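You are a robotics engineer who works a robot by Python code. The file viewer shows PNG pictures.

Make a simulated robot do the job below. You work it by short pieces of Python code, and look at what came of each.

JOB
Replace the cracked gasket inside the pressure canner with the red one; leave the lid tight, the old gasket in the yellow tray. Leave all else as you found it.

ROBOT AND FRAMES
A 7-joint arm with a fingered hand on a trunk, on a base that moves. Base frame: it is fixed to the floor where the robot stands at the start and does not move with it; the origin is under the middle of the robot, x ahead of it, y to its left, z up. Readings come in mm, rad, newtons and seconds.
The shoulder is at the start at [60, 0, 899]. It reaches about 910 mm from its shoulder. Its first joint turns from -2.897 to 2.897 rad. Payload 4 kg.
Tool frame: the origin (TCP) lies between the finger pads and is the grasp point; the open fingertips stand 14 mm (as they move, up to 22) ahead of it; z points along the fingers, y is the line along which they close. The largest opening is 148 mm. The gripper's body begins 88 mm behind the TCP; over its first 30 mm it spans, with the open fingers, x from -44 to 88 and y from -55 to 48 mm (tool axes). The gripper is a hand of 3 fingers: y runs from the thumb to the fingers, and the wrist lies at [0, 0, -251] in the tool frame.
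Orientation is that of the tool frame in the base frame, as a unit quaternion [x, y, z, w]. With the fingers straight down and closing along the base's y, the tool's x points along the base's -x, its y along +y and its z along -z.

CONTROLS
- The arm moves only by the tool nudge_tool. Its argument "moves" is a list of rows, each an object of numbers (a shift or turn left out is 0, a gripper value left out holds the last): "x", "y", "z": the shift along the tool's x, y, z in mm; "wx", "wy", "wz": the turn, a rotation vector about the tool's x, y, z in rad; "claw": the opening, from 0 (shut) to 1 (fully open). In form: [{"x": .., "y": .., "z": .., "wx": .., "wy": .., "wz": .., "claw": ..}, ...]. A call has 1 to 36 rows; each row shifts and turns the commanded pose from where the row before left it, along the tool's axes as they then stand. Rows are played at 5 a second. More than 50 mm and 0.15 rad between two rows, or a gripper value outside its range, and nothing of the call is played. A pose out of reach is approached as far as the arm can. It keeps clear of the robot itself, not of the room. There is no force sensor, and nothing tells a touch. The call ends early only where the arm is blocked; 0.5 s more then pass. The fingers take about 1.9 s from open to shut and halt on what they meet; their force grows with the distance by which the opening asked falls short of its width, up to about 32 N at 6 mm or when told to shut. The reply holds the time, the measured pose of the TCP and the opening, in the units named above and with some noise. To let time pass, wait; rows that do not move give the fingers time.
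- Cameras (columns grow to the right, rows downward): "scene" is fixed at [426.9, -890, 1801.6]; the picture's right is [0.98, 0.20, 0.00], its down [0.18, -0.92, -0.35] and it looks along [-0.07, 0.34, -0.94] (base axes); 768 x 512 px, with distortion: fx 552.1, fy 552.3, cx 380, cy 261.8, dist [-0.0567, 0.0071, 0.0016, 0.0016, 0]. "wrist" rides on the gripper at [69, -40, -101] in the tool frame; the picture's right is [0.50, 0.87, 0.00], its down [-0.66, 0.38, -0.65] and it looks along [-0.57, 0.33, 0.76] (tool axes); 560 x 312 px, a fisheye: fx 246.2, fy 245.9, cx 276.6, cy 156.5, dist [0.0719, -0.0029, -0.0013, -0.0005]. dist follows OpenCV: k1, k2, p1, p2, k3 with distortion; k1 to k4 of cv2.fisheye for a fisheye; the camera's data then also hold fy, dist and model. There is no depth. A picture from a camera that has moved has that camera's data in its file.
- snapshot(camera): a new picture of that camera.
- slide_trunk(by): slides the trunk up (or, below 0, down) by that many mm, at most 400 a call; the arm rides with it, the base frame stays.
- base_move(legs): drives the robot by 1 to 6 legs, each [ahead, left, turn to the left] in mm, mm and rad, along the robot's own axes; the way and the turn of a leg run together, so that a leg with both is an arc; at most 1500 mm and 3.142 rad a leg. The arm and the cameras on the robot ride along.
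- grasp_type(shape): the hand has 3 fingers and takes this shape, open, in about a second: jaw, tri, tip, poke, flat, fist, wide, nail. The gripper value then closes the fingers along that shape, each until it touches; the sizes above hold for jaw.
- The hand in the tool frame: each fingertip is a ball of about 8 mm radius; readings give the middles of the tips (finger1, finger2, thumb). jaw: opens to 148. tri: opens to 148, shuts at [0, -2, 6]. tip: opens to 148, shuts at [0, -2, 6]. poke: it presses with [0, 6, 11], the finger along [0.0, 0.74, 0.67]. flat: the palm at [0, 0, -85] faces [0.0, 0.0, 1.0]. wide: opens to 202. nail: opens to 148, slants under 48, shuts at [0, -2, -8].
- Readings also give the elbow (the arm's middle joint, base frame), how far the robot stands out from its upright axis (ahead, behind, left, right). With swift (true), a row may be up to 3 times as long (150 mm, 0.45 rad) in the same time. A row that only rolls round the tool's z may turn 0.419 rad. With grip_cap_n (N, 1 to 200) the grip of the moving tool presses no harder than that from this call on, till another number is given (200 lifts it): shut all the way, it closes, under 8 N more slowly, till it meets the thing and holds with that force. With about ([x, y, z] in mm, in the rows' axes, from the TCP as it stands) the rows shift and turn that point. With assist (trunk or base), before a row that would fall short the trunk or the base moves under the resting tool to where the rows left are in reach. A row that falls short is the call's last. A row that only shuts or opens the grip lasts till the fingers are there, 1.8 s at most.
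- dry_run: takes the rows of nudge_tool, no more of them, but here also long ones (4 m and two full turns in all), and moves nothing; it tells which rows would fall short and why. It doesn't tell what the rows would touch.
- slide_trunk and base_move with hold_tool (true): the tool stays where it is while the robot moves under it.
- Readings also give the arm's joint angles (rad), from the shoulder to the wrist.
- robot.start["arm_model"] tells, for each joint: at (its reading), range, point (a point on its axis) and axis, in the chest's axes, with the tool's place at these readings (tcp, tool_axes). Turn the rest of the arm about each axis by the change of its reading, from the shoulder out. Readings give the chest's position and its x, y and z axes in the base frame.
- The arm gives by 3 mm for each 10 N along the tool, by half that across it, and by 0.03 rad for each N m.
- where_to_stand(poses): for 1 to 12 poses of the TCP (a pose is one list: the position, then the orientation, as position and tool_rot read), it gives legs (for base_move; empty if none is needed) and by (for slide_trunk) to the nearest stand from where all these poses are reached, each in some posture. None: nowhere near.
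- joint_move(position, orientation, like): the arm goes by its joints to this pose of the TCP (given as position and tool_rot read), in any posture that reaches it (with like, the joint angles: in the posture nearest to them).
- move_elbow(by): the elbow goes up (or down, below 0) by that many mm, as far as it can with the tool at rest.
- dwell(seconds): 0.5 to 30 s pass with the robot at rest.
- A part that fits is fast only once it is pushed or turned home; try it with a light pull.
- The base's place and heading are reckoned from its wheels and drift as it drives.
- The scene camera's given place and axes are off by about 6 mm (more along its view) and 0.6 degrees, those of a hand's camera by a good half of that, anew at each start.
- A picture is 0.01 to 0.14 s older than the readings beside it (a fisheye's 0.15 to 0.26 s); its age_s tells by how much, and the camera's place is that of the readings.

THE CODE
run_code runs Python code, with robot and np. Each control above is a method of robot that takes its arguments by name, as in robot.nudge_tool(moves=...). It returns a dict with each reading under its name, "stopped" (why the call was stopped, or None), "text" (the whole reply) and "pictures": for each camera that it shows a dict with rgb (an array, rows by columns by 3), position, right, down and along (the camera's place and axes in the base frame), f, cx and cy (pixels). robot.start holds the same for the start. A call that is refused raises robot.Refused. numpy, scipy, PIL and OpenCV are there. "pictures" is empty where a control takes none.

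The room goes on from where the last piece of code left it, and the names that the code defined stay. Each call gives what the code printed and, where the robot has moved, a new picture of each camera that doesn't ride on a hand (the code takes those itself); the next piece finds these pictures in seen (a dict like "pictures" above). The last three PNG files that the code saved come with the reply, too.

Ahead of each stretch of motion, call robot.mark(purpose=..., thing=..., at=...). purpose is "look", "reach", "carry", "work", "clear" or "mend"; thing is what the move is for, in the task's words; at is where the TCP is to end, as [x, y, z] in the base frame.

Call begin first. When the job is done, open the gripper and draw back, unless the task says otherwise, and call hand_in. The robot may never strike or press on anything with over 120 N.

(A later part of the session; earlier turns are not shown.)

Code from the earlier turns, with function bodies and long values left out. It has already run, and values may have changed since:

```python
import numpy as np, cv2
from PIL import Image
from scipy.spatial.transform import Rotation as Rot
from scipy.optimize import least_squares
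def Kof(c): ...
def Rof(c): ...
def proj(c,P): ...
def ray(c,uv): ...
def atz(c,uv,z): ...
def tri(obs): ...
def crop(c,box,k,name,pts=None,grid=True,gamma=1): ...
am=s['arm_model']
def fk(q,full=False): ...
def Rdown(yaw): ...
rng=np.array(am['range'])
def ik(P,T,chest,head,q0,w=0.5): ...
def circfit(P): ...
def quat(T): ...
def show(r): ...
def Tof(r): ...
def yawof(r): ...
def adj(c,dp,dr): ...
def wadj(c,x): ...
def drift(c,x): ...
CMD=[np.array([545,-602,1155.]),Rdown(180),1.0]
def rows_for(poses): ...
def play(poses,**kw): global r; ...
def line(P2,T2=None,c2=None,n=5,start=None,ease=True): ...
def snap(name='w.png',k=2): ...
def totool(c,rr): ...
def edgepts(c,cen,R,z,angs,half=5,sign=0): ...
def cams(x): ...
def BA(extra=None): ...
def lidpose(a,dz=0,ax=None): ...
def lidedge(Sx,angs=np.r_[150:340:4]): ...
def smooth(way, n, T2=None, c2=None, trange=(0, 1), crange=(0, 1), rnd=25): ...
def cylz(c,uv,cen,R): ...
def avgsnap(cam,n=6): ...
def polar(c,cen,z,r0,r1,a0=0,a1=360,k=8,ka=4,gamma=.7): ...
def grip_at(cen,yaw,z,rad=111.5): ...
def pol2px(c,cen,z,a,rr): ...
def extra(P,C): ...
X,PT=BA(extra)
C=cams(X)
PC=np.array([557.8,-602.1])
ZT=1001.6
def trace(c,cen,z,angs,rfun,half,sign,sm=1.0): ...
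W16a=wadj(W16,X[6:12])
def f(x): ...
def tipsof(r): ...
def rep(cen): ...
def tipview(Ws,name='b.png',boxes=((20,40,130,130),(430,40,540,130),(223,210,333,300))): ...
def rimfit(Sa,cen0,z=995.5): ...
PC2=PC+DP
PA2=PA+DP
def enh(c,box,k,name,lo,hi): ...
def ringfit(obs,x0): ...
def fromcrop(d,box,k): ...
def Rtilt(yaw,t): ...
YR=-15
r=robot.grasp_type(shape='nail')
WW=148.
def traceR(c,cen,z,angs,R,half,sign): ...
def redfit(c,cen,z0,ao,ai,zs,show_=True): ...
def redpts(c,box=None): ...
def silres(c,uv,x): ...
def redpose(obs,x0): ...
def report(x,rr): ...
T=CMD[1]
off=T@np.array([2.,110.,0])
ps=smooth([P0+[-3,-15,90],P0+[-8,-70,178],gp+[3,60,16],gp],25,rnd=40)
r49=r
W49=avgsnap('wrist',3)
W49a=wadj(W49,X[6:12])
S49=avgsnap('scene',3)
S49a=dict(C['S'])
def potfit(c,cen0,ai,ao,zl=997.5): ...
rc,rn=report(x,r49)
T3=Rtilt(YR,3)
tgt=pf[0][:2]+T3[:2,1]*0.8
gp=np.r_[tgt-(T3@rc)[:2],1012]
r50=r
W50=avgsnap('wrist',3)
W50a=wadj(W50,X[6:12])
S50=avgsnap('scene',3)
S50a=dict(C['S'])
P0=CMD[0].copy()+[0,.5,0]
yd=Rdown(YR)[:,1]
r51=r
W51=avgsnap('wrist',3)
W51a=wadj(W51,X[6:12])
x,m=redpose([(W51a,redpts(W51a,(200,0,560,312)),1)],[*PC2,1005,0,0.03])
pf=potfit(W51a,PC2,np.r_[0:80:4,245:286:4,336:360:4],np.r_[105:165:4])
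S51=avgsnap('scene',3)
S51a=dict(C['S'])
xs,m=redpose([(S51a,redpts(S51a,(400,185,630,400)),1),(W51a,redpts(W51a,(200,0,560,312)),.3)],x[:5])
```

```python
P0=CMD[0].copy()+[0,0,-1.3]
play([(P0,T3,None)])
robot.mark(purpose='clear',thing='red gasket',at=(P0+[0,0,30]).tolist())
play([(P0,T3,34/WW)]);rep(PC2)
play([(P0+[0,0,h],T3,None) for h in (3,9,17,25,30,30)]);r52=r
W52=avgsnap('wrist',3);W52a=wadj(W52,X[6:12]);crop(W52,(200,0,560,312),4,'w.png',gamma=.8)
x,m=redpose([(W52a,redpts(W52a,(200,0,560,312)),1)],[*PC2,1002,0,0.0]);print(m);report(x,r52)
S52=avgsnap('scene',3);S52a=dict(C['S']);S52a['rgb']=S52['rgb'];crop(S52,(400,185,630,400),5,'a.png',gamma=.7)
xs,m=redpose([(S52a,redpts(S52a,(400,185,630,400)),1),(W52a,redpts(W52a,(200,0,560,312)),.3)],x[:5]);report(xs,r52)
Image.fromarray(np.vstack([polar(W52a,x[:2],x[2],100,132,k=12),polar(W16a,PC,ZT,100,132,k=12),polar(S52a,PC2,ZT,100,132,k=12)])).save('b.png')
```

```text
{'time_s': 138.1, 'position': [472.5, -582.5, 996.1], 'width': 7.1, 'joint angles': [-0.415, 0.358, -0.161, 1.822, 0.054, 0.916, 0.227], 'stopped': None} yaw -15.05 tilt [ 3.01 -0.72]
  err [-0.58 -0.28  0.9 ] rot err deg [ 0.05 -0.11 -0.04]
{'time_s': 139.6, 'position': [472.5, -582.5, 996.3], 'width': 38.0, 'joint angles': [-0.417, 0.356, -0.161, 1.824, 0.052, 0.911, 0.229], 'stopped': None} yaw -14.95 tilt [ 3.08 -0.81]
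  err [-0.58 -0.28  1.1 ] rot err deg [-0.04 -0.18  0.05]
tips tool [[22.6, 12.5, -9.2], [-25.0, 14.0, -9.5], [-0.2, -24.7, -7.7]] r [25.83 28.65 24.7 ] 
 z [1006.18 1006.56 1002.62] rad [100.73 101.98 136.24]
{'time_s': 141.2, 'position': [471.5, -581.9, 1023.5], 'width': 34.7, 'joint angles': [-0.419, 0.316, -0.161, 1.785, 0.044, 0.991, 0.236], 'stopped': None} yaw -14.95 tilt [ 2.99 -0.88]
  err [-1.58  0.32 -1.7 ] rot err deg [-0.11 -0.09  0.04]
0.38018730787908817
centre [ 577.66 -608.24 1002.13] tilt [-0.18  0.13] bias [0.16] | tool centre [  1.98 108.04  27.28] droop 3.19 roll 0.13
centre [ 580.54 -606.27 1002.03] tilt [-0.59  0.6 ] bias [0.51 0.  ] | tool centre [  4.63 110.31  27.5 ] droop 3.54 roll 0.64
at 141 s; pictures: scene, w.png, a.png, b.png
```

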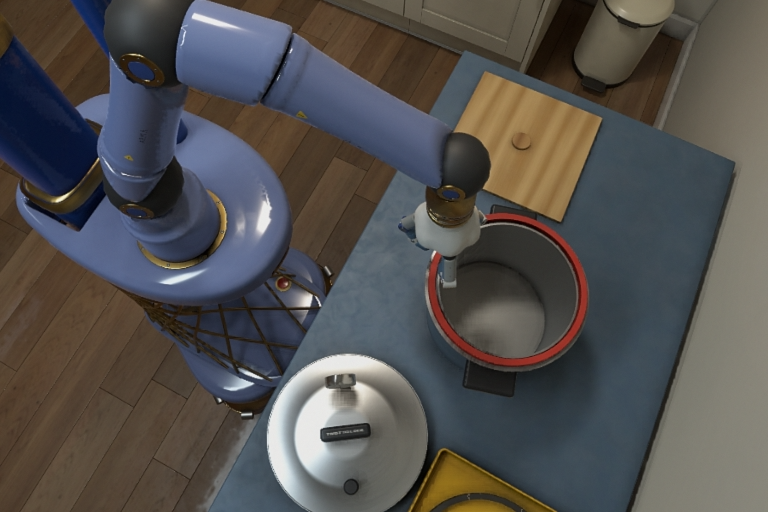

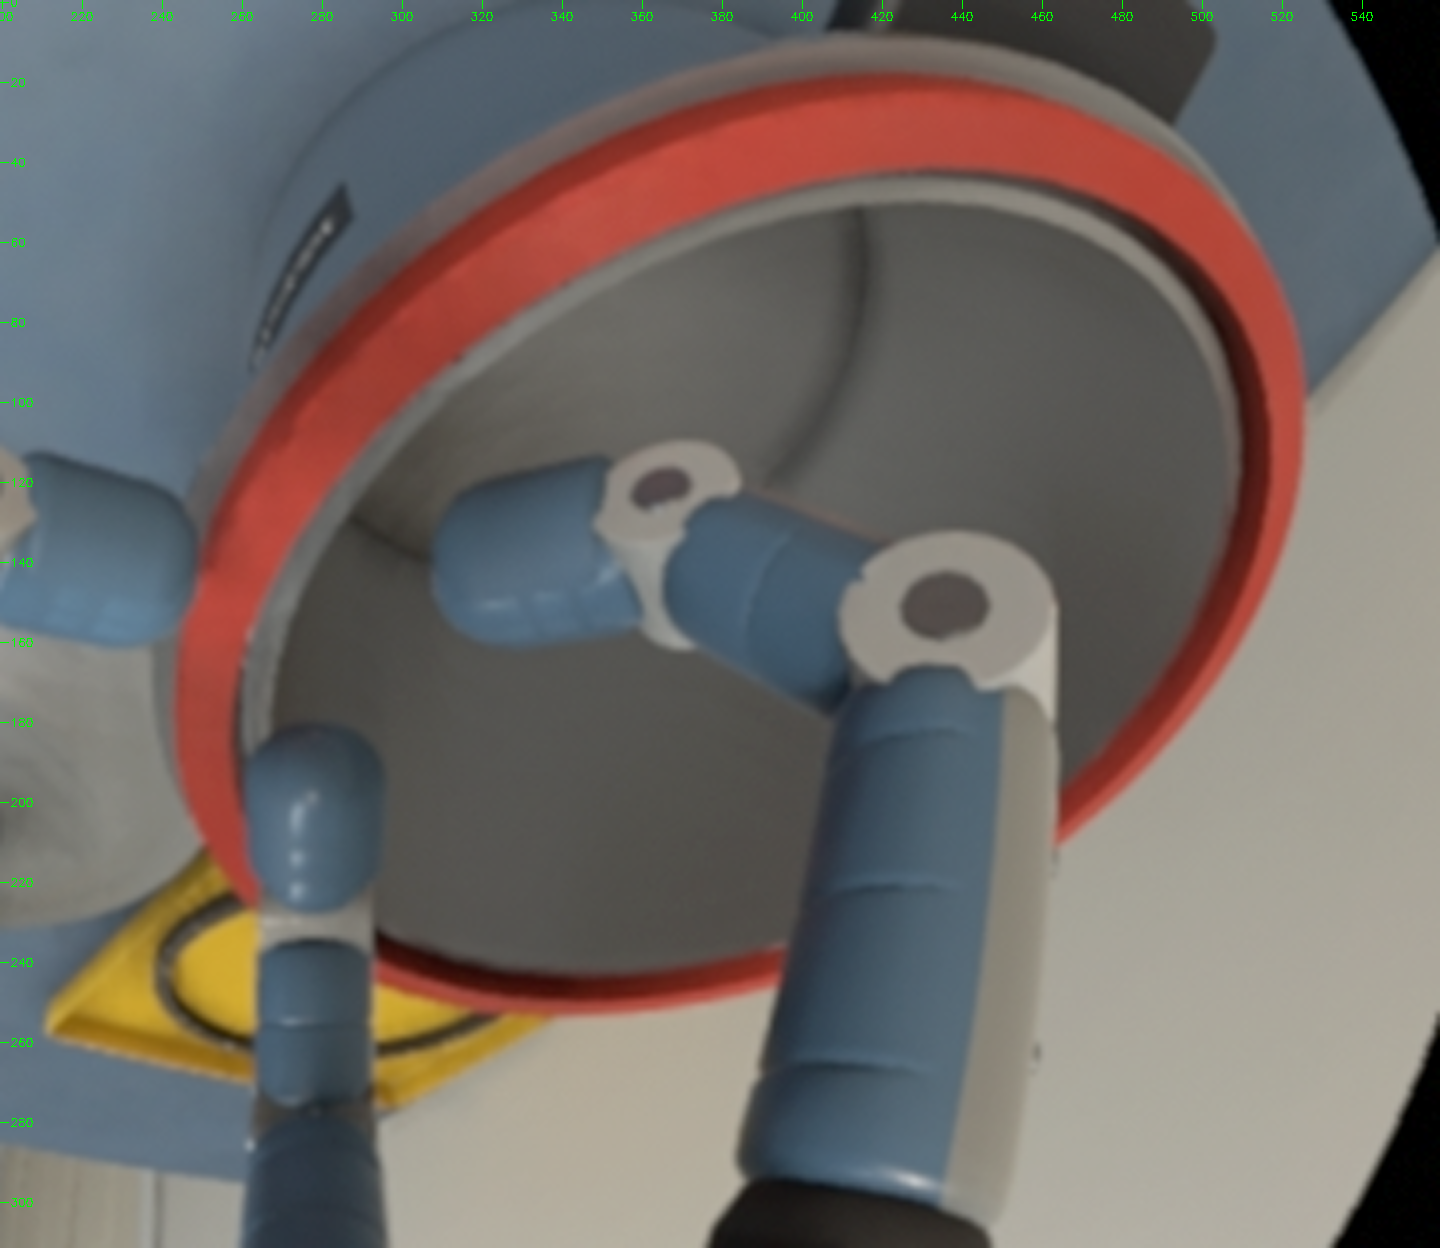

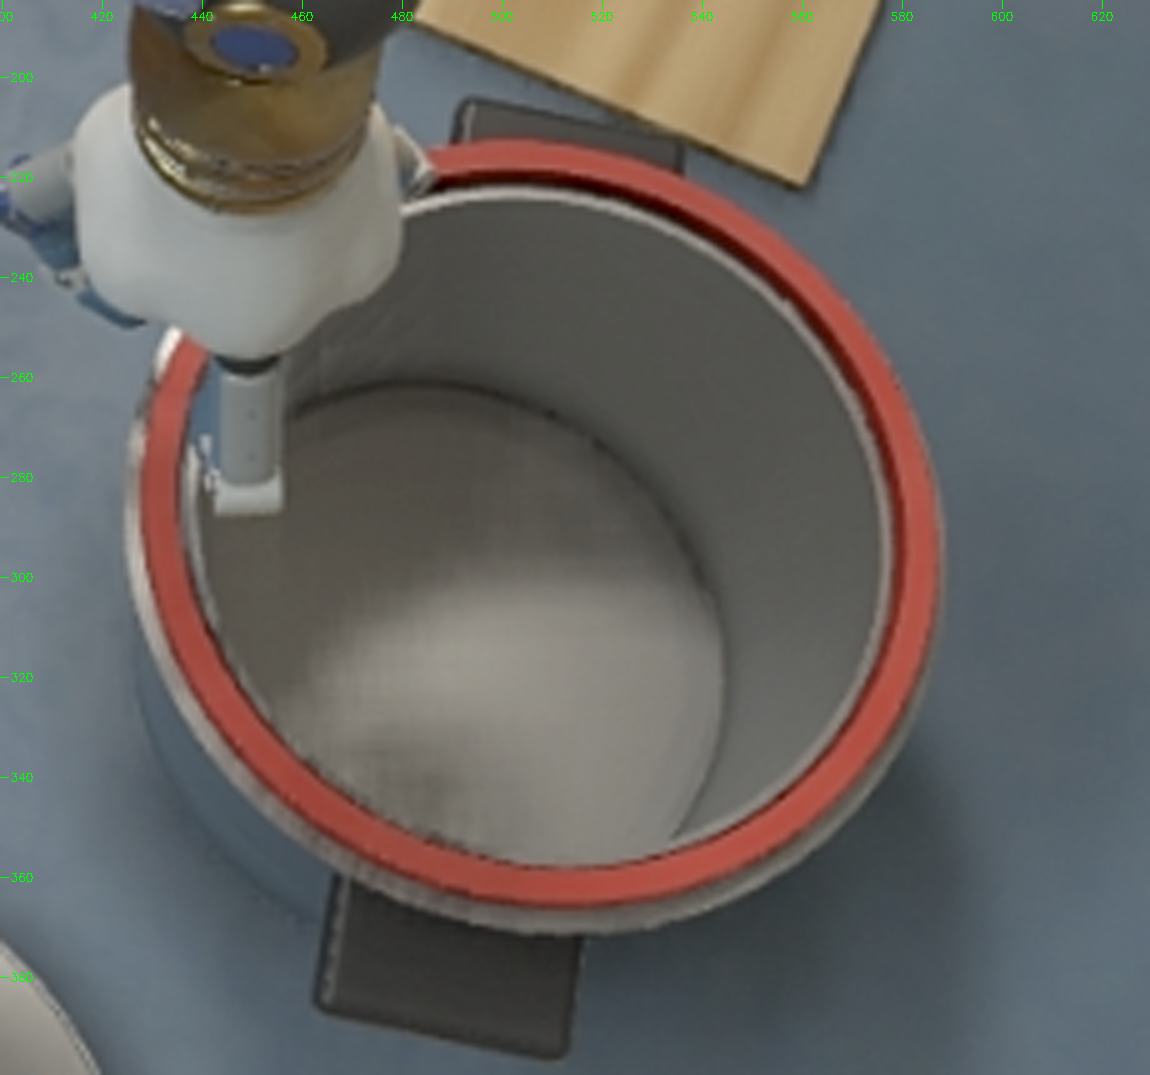

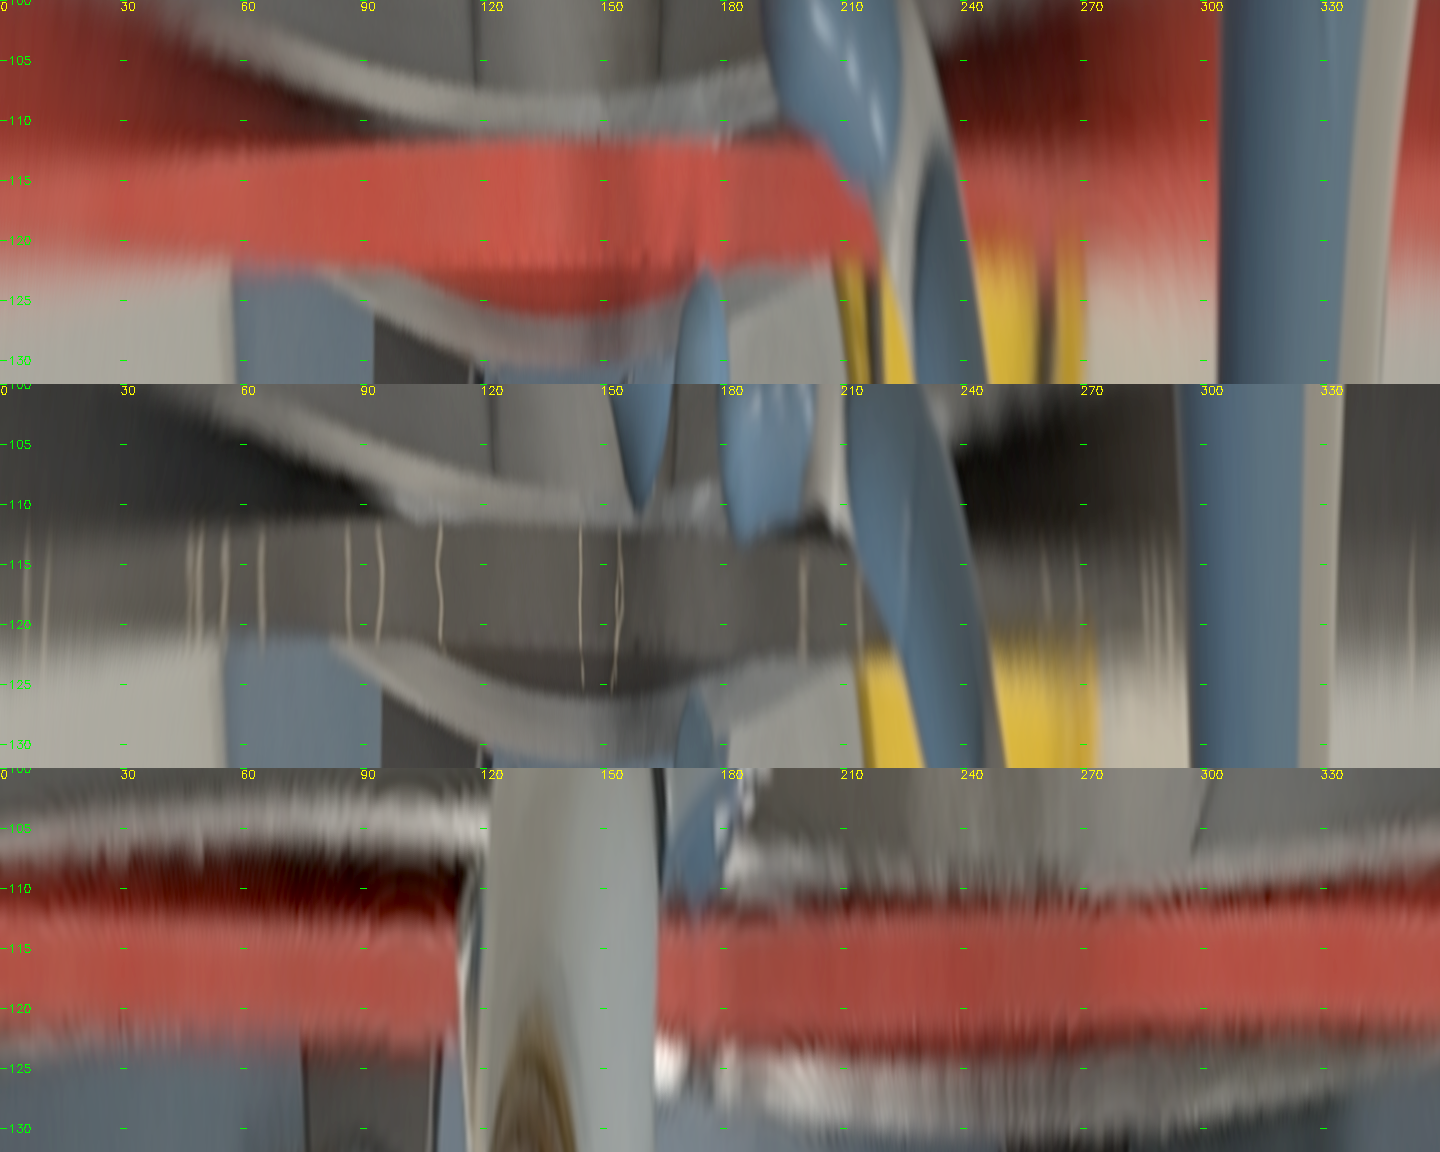

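```python
Sx=avgsnap('scene',8)
S=dict(C['S']);S['rgb']=Sx['rgb']
crop(S,(0,0,768,512),2,'s0.png')
crop(S,(250,340,480,512),5,'s1.png')
W=snap()
print(rng)
print(am)
```

```text
[[-2.86  2.86]
 [-1.47  2.06]
 [-2.57  2.57]
 [ 0.03  2.57]
 [-2.86  2.86]
 [-2.01  2.01]
 [-3.    3.  ]]
{'at': [-0.78103, -0.39043, -1.84638, 0.98419, -0.41661, 2.00992, -2.84332], 'range': [[-2.86234, 2.86234], [-1.46608, 2.05949], [-2.56563, 2.56563], [0.03491, 2.56563], [-2.86234, 2.86234], [-2.00713, 2.00713], [-3.00197, 3.00197]], 'point': [[60.1, 0.0, -161.7], [60.1, 0.0, 0.2], [32.8, -27.0, 93.6], [-12.7, -121.6, 307.7], [-3.4, -201.8, 382.0], [55.0, -392.1, 475.5], [55.0, -392.1, 405.5]], 'axis': [[-0.0001, 0.0, -1.0], [-0.7041, 0.7101, 0.0], [-0.2702, -0.2679, 0.9248], [0.8235, 0.4333, 0.3661], [0.2659, -0.865, 0.4256], [0.9559, 0.2938, -0.0001], [0.0001, -0.0005, -1.0]], 'slides': [False, False, False, False, False, False, False], 'tcp': [55.0, -392.2, 224.9], 'tool_axes': [[-1.0, 0.0001, -0.0001], [0.0001, 1.0, -0.0005], [0.0001, -0.0005, -1.0]]}
at 141 s; pictures: s0.png, s1.png, w.png
```

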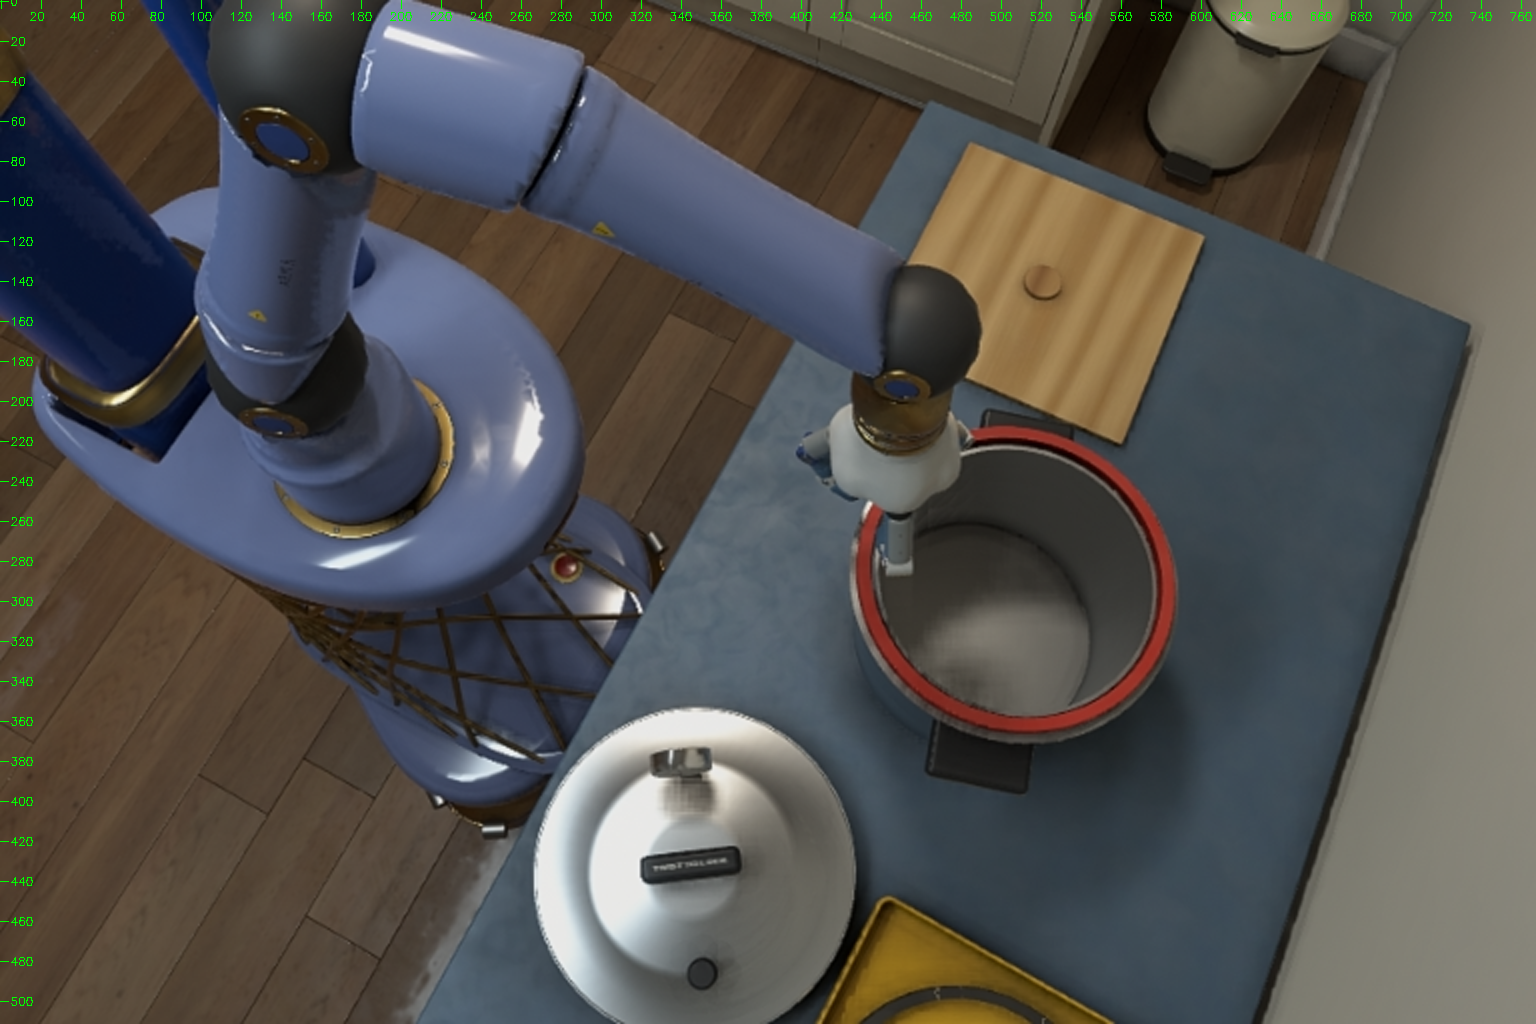

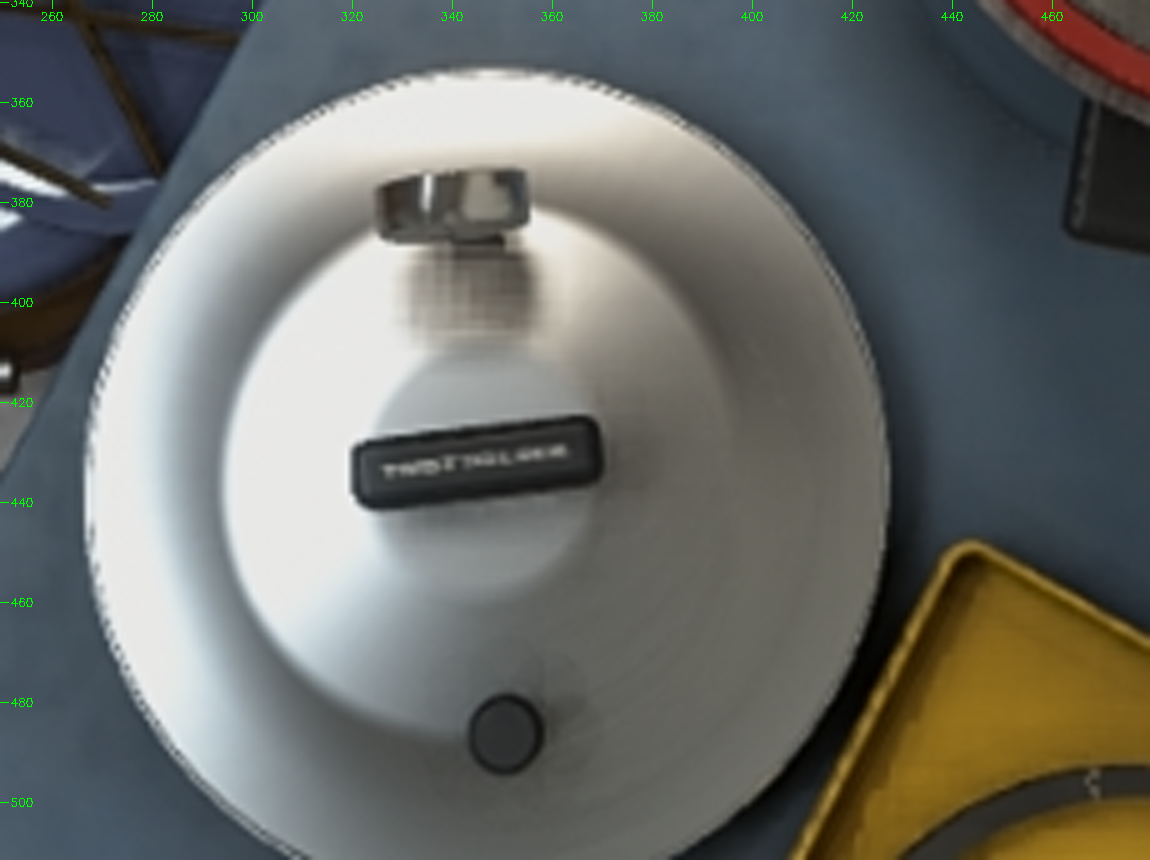

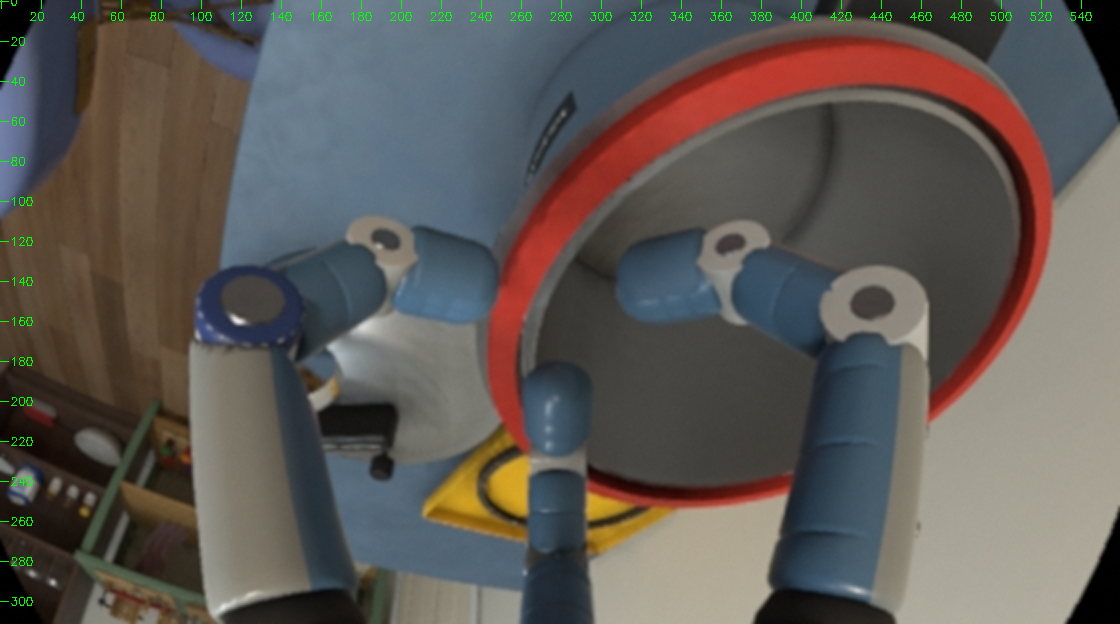

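```python
HC=np.array([374.5,-862.6]);YL=107.4
ydir=np.array([np.cos(np.radians(YL)),np.sin(np.radians(YL))])
PRE=np.r_[HC+6*ydir,968]
T_end=Rdown(YL)
w=Rot.from_matrix(T_end@CMD[1].T).as_rotvec();print(np.degrees(w))
poses=smooth([[468,-592,1056],[415,-745,1040],PRE],21,T_end,1.0,trange=(0.04,1),crange=(0.25,0.9),rnd=30)
poses.append((poses[-1][0],poses[-1][1],None))
rows,end=rows_for(poses)
for p_,row in zip(poses,rows): print(p_[0].round(1),p_[2], round(np.linalg.norm([row.get(k,0) for k in 'xyz']),1), round(np.linalg.norm([row.get(k,0) for k in ('wx','wy','wz')]),3), 'dpot',np.hypot(*(p_[0][:2]-PA2)).round(0))
d=robot.dry_run(moves=rows);print(d['text'])
chest=np.array(r['chest position']);hd=r['robot x, y, heading'][2]
q=np.array(r['joint angles'])
for p_ in poses:
    q,e=ik(p_[0],p_[1],chest,hd,q)
print(q,e)
for yw in (127,60,0,-60,-120):
    q,e=ik([582,-607,1062],Rdown(yw),chest,hd,q);print(yw,q,e)
```

```text
[ -2.64   2.53 122.37]
[ 472.2 -584.  1030.4] 0.22972972972972974 5.6 0.01 dpot 112.0
[ 470.6 -587.3 1037.5] 0.22972972972972974 8.0 0.072 dpot 113.0
[ 468.3 -592.9 1044.8] 0.22972972972972974 9.5 0.083 dpot 114.0
[ 464.9 -601.6 1050.7] 0.22972972972972974 11.0 0.093 dpot 117.0
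[ 460.4 -614.1 1053.3] 0.22972972972972974 13.6 0.101 dpot 122.0
[ 454.6 -630.6 1052. ] 0.27205227205227206 17.5 0.109 dpot 129.0
[ 448.3 -648.7 1050.1] 0.3284823284823285 19.3 0.115 dpot 140.0
[ 441.7 -668.  1048.1] 0.3849123849123849 20.5 0.12 dpot 153.0
[ 434.7 -688.  1046. ] 0.4413424413424413 21.3 0.123 dpot 168.0
[ 427.7 -708.4 1043.8] 0.49777249777249777 21.8 0.126 dpot 185.0
[ 420.6 -728.9 1041. ] 0.5542025542025543 21.8 0.127 dpot 202.0
[ 413.7 -748.1 1035.3] 0.6106326106326105 21.2 0.127 dpot 220.0
[ 407.1 -765.9 1026.5] 0.667062667062667 20.9 0.126 dpot 236.0
[ 400.9 -782.3 1016. ] 0.7234927234927234 20.4 0.123 dpot 252.0
[ 395.  -797.8 1006. ] 0.7799227799227799 19.3 0.119 dpot 267.0
[ 389.6 -812.1  996.8] 0.8363528363528362 17.9 0.114 dpot 281.0
[ 384.8 -825.   988.5] 0.8927828927828927 16.1 0.108 dpot 294.0
[ 380.5 -836.1  981.3] 0.9492129492129492 13.9 0.1 dpot 305.0
[ 377.1 -845.4  975.4] 1.0 11.5 0.091 dpot 314.0
[ 374.4 -852.4  970.9] 1.0 8.7 0.081 dpot 321.0
[ 372.7 -856.9  968. ] 1.0 5.6 0.07 dpot 326.0
[ 372.7 -856.9  968. ] None 0.0 0.0 dpot 326.0
every row is in reach
fingertips at the last pose, as now bent (base frame): [[348.0, -852.0, 975.0], [389.0, -838.0, 975.0], [380.0, -881.0, 975.0]]
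[ 0.37  0.41 -0.03  1.84  0.02  0.9  -2.55] 1.4572556538923998e-09
127 [-0.18  0.66  0.09  1.11 -0.06  1.37 -2.22] 0.002781763615919651
60 [-0.31  0.66 -0.14  1.11  0.09  1.37 -1.14] 0.0011742794383691648
0 [-0.42  0.68 -0.35  1.11  0.22  1.39 -0.16] 0.001049932840170952
-60 [-0.53  0.71 -0.55  1.11  0.35  1.41  0.81] 0.0010512256589239944
-120 [-0.63  0.76 -0.76  1.11  0.5   1.44  1.78] 0.001066378560906472
at 141 s; pictures: scene
```

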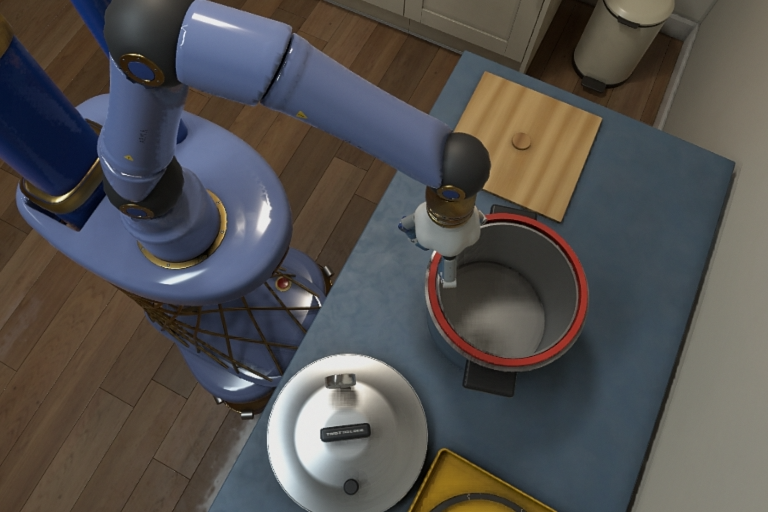

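```python
SL=dict(S)
robot.mark(purpose='reach',thing='canner lid',at=[float(v) for v in PRE])
play(poses,grip_cap_n=200)
r=robot.grasp_type(shape='jaw');CMD[2]=1.0;show(r)
WL1=avgsnap('wrist',4);rL1=dict(r)
crop(WL1,(0,0,560,312),2,'w.png',gamma=0.8)
```

```text
{'time_s': 146.1, 'position': [373.0, -855.6, 967.0], 'width': 146.9, 'joint angles': [0.344, 0.408, -0.058, 1.838, 0.035, 0.897, -2.56], 'stopped': None} yaw 107.25 tilt [0.06 0.36]
  err [ 0.29  1.27 -1.  ] rot err deg [ 0.36 -0.06 -0.15]
{'time_s': 147.0, 'position': [373.0, -855.6, 966.8], 'width': 147.0, 'joint angles': [0.344, 0.408, -0.058, 1.838, 0.035, 0.895, -2.559], 'stopped': None} yaw 107.14 tilt [0.18 0.37]
at 147 s; pictures: scene, w.png
```

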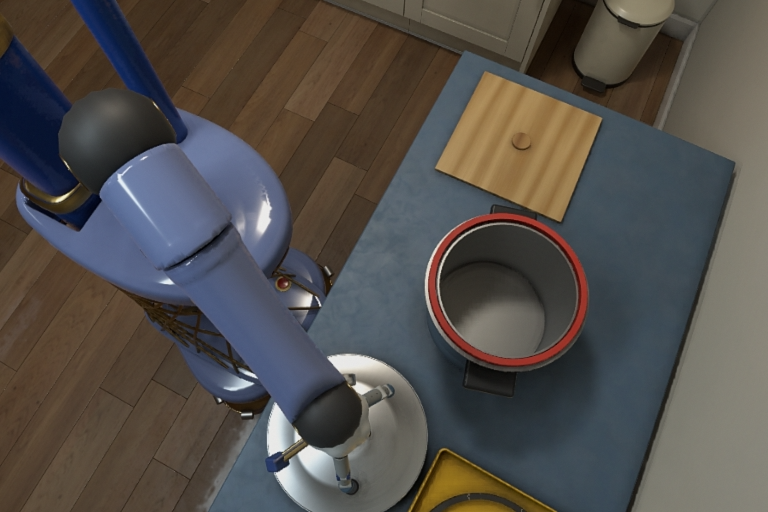

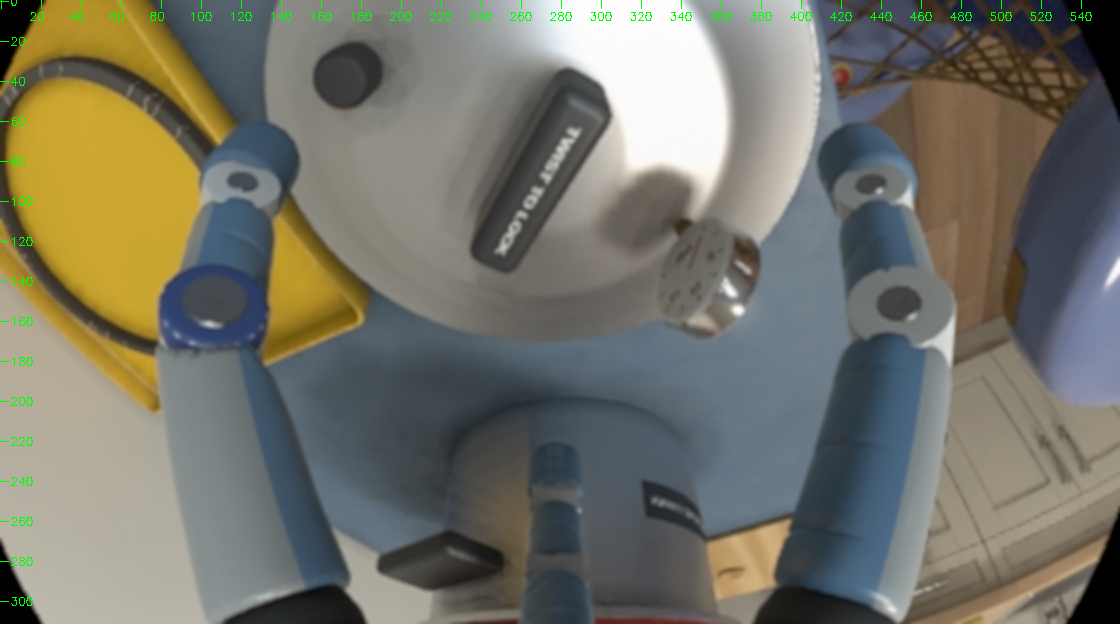

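```python
Sx=avgsnap('scene',8);SP=dict(C['S']);SP['rgb']=Sx['rgb']
Wc=wadj(WL1,X[6:12])
crop(Wc,(215,20,325,150),8,'w1.png',gamma=0.8)
crop(SL,(312,412,380,452),14,'s1.png',gamma=0.8)
crop(SP,(410,195,600,405),5,'s2.png',gamma=0.8)
print(potfit(SP,PC2,np.r_[-40:230:4],np.r_[185:245:4,285:345:4]))
print(atz(Wc,[[287.5,63.5],[249.5,126.5]],906.8),atz(Wc,[[287.5,63.5],[249.5,126.5]],902))
```

```text
(array([ 581.37, -607.52,  996.48,  128.08]), np.float64(0.08317497949062158))
[[ 349.88 -871.33  906.8 ]
 [ 404.72 -853.54  906.8 ]] [[ 350.88 -869.95  902.  ]
 [ 407.39 -851.62  902.  ]]
at 147 s; pictures: w1.png, s1.png, s2.png
```

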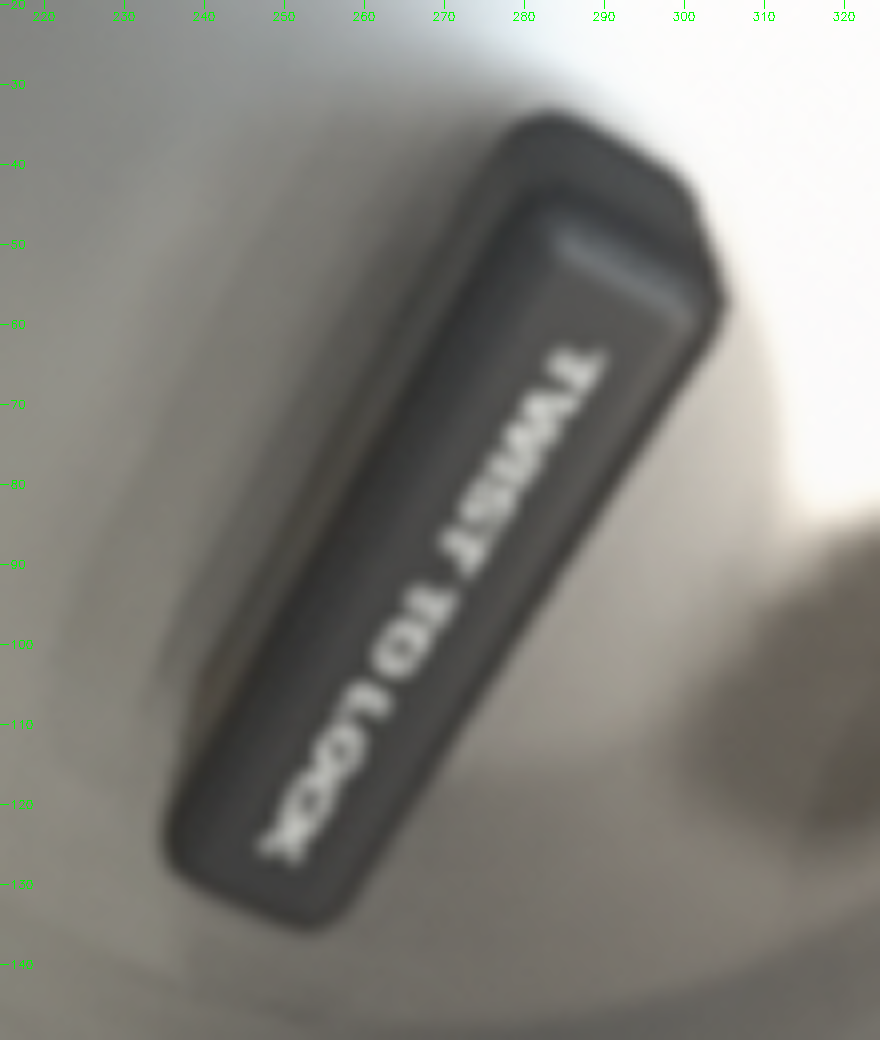

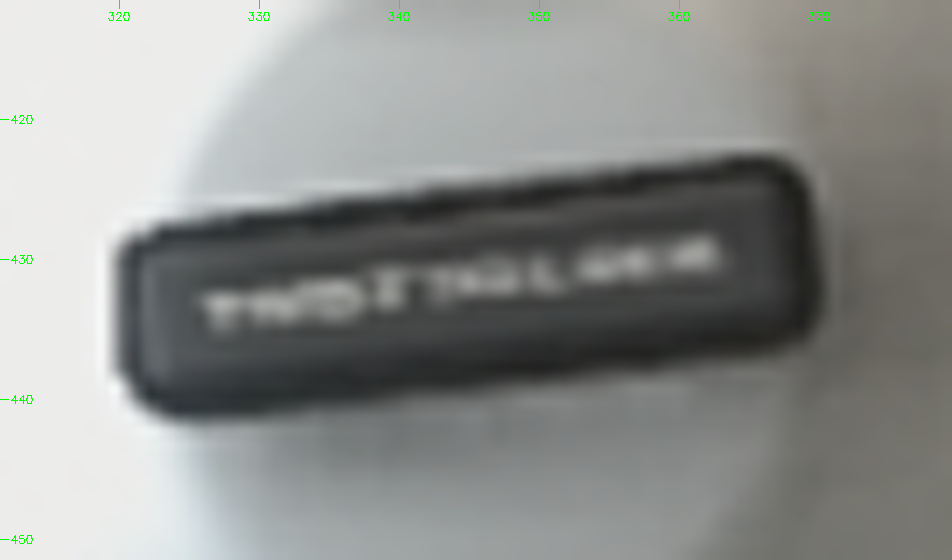

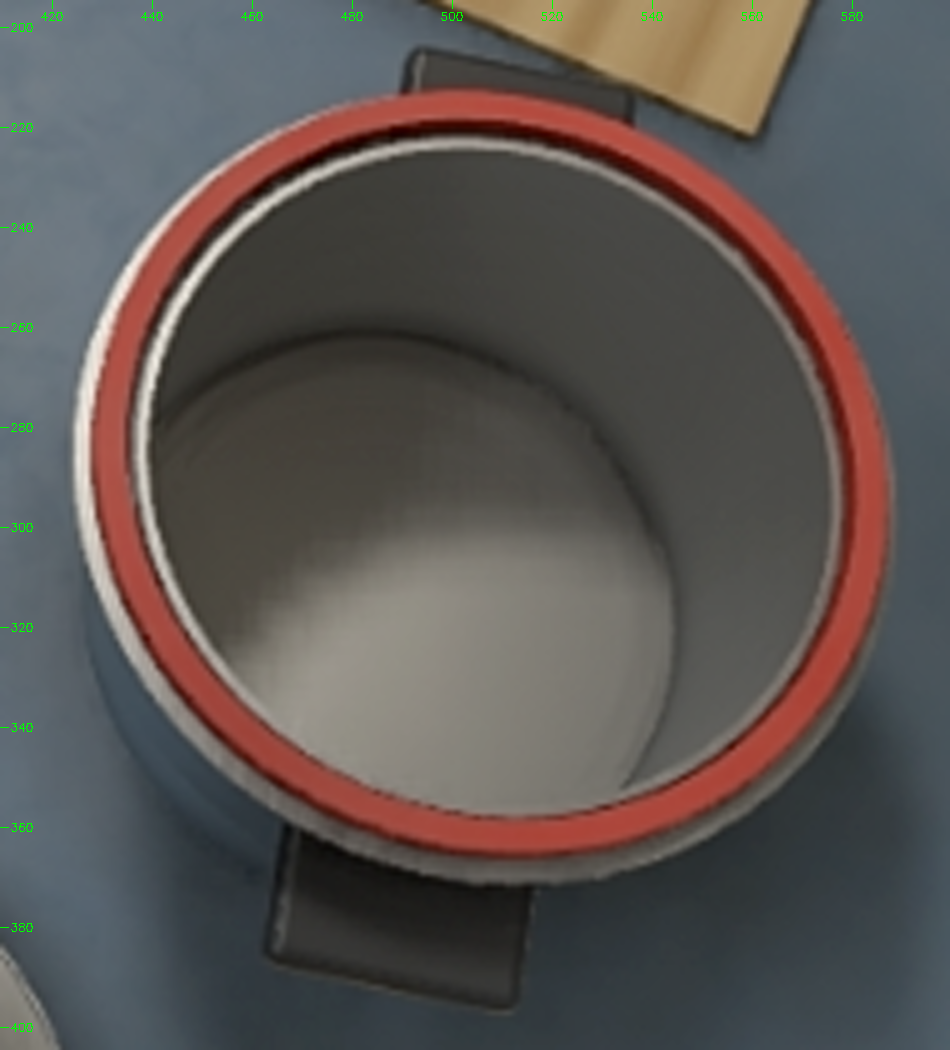

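```python
pT,eT=tri([(Wc,[287.4,63.5]),(SL,[326.1,433.8])]);pK,eK=tri([(Wc,[249.1,126.4]),(SL,[363.1,429.8])])
print(pT,eT,pK,eK,np.linalg.norm(pK-pT),(pT+pK)/2,np.degrees(np.arctan2(*(pK-pT)[1::-1])))
for z in (835,840,845):
    e=edgepts(SL,(374.5,-862.6),133,z,np.r_[-20:150:4,200:250:4],half=5,sign=-1);print(z,circfit(atz(SL,e,z)))
print(PT.keys() if hasattr(PT,'keys') else PT)
print(r['fingertips'])
```

```text
[ 348.2  -871.91  911.63] [array([1.74, 0.23]), array([0.36, 0.65])] [ 403.14 -854.28  909.35] [array([0.83, 0.2 ]), array([0.16, 0.4 ])] 57.74399068602314 [ 375.67 -863.09  910.49] 17.789463201160313
835 (array([ 374.72, -862.  ]), np.float64(136.2382278240343), np.float64(0.8266862711232363))
840 (array([ 375.  , -862.08]), np.float64(135.51039204284555), np.float64(0.8438563505672759))
845 (array([ 375.25, -862.33]), np.float64(134.90415061866253), np.float64(0.7849438909759332))
dict_keys(['b1', 'b2', 'b3', 'b4', 'c1', 'c2', 'knob', 'tray', 'gauge', 'weight', 'T', 'K', 'k0', 'k1', 'k2', 'k3', 'k4', 'k5', 'k6', 'k7', 'k8', 'k9', 'k10', 'k11', 'k12', 'T2', 'K2', 'weight2', 't2', 't3', 't4', 'c3'])
[[70.9, 41.3, 6.0], [-70.5, 41.3, 4.5], [0.2, -82.4, 5.4]]
at 147 s; pictures: none, as the robot has not moved
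```

```python
HC=np.array([375.6,-861.8]);YL=107.8
ydir=np.array([np.cos(np.radians(YL)),np.sin(np.radians(YL))])
GL=np.r_[HC+6*ydir-[0.2,0.8],898.3]
robot.mark(purpose='reach',thing='canner lid handle',at=[float(v) for v in GL])
poses=smooth([GL],8,Rdown(YL),0.42,crange=(0,0.75))
poses.append((poses[-1][0],poses[-1][1],None))
play(poses)
print(r['fingertips']);print(tipsof(r))
WL2=avgsnap('wrist',4);rL2=dict(r)
crop(WL2,(0,0,560,312),2,'w.png',gamma=0.8)
```

```text
{'time_s': 149.2, 'position': [373.4, -856.1, 897.3], 'width': 60.5, 'joint angles': [0.356, 0.536, -0.04, 1.89, 0.037, 0.716, -2.567], 'stopped': None} yaw 107.61 tilt [0.08 0.24]
  err [-0.17  0.79 -1.  ] rot err deg [ 0.24 -0.08 -0.19]
[[32.3, 19.3, 6.4], [-33.5, 19.3, 5.7], [0.1, -38.5, 6.3]]
[[ 336.78 -847.45  890.89]
 [ 399.5  -827.55  891.76]
 [ 384.96 -892.8   890.86]]
at 149 s; pictures: scene, w.png
```

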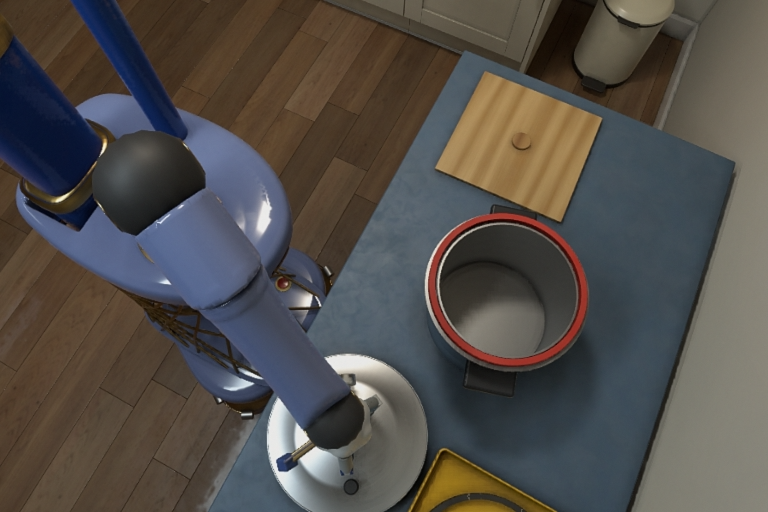

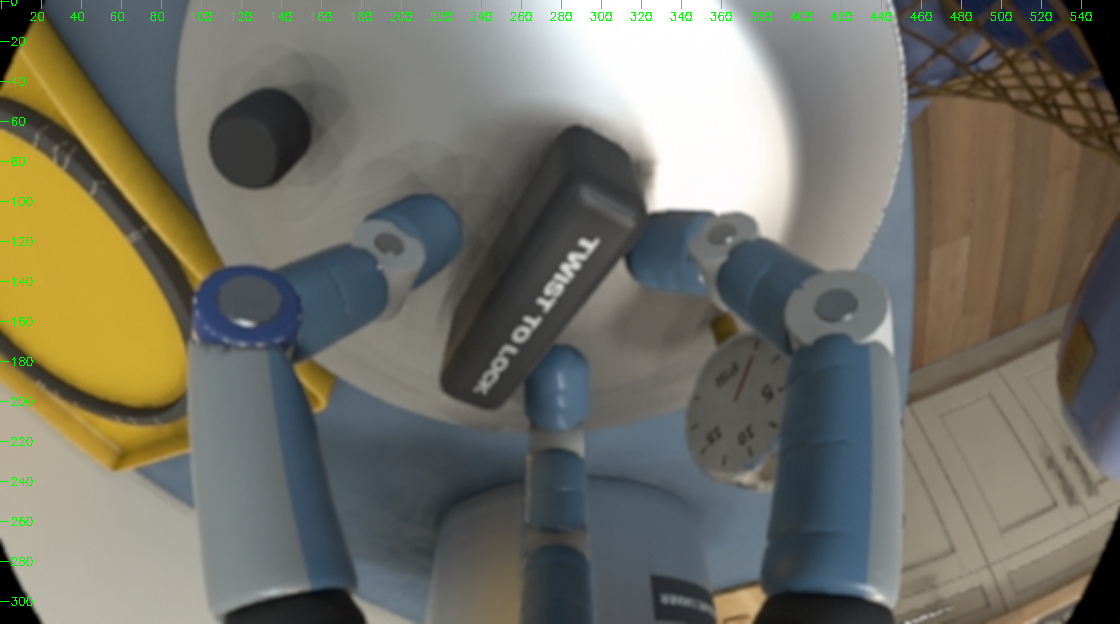

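```python
Wc2=wadj(WL2,X[6:12])
crop(Wc2,(210,55,335,210),7,'w1.png',gamma=0.8)
```

```text
at 149 s; pictures: w1.png
```

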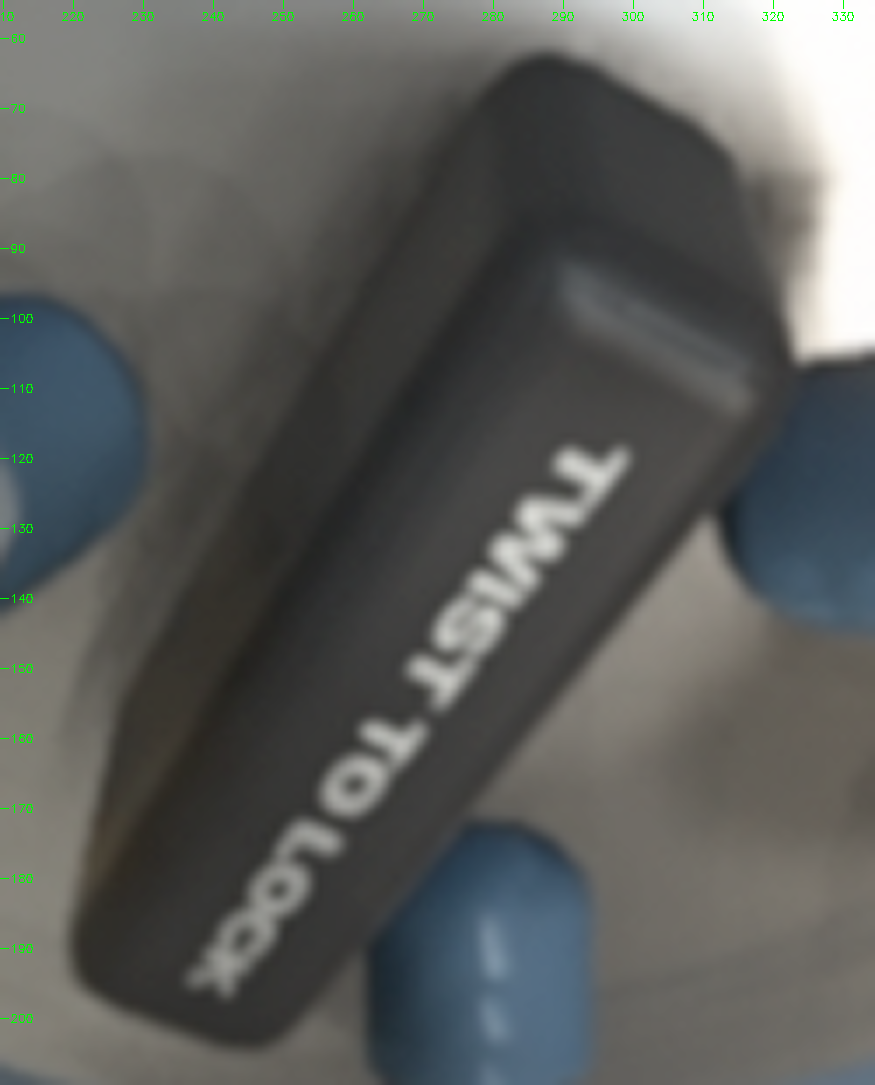

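```python
f1=[(290.0,63.75),(284.3,63.3),(247.3,125.5),(251.0,127.3)]
f2=[(298.9,119.1),(290.2,119.1),(237.1,194.2),(241.8,196.4)]
for a,b in zip(f1,f2):
    p_,e=tri([(Wc,a),(Wc2,b)]);print(p_,e,Tof(r).T@(p_-r['position']))
for z in (903,906,909):
    Pz=atz(Wc2,f2,z);print(z,(Pz-r['position'])@Tof(r))
```

```text
[ 349.   -870.22  906.76] [array([-0.38,  0.07]), array([ 0.6, -0.1])] [27.5  -6.04 -9.55]
[ 351.25 -873.36  908.11] [array([-0.37,  0.05]), array([ 0.58, -0.06])] [ 26.3   -9.71 -10.91]
[ 405.38 -855.38  906.72] [array([-0.09, -0.03]), array([0.13, 0.01])] [-30.72  -8.95  -9.37]
[ 404.4  -852.5   907.05] [array([-0.25, -0.04]), array([0.37, 0.03])] [-30.66  -5.91  -9.7 ]
903 [[ 25.48  -4.72  -5.78]
 [ 23.53  -8.03  -5.79]
 [-35.02  -7.65  -5.64]
 [-35.42  -4.46  -5.62]]
906 [[ 26.95  -5.93  -8.79]
 [ 25.07  -9.13  -8.8 ]
 [-31.57  -8.76  -8.65]
 [-31.96  -5.67  -8.64]]
909 [[ 28.43  -7.14 -11.8 ]
 [ 26.61 -10.23 -11.81]
 [-28.12  -9.87 -11.66]
 [-28.5   -6.89 -11.65]]
at 149 s; pictures: none, as the robot has not moved
```

```python
robot.mark(purpose='reach',thing='canner lid handle',at=[float(v) for v in GL])
play([(CMD[0],CMD[1],25/148),(CMD[0],CMD[1],None)])
print(r['fingertips']);print(tipsof(r))
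WL3=avgsnap('wrist',4);rL3=dict(r)
crop(WL3,(0,0,560,312),2,'w.png',gamma=0.8)
```

```text
{'time_s': 150.7, 'position': [373.5, -856.6, 896.8], 'width': 29.4, 'joint angles': [0.358, 0.538, -0.04, 1.888, 0.037, 0.716, -2.569], 'stopped': None} yaw 107.61 tilt [0.08 0.24]
  err [-0.07  0.29 -1.5 ] rot err deg [ 0.24 -0.08 -0.19]
[[5.6, 9.0, -0.9], [-5.7, 8.4, 0.3], [0.0, -22.7, 5.3]]
[[ 365.44 -849.72  897.72]
 [ 376.39 -846.87  896.55]
 [ 380.37 -878.21  891.42]]
at 151 s; pictures: scene, w.png
```

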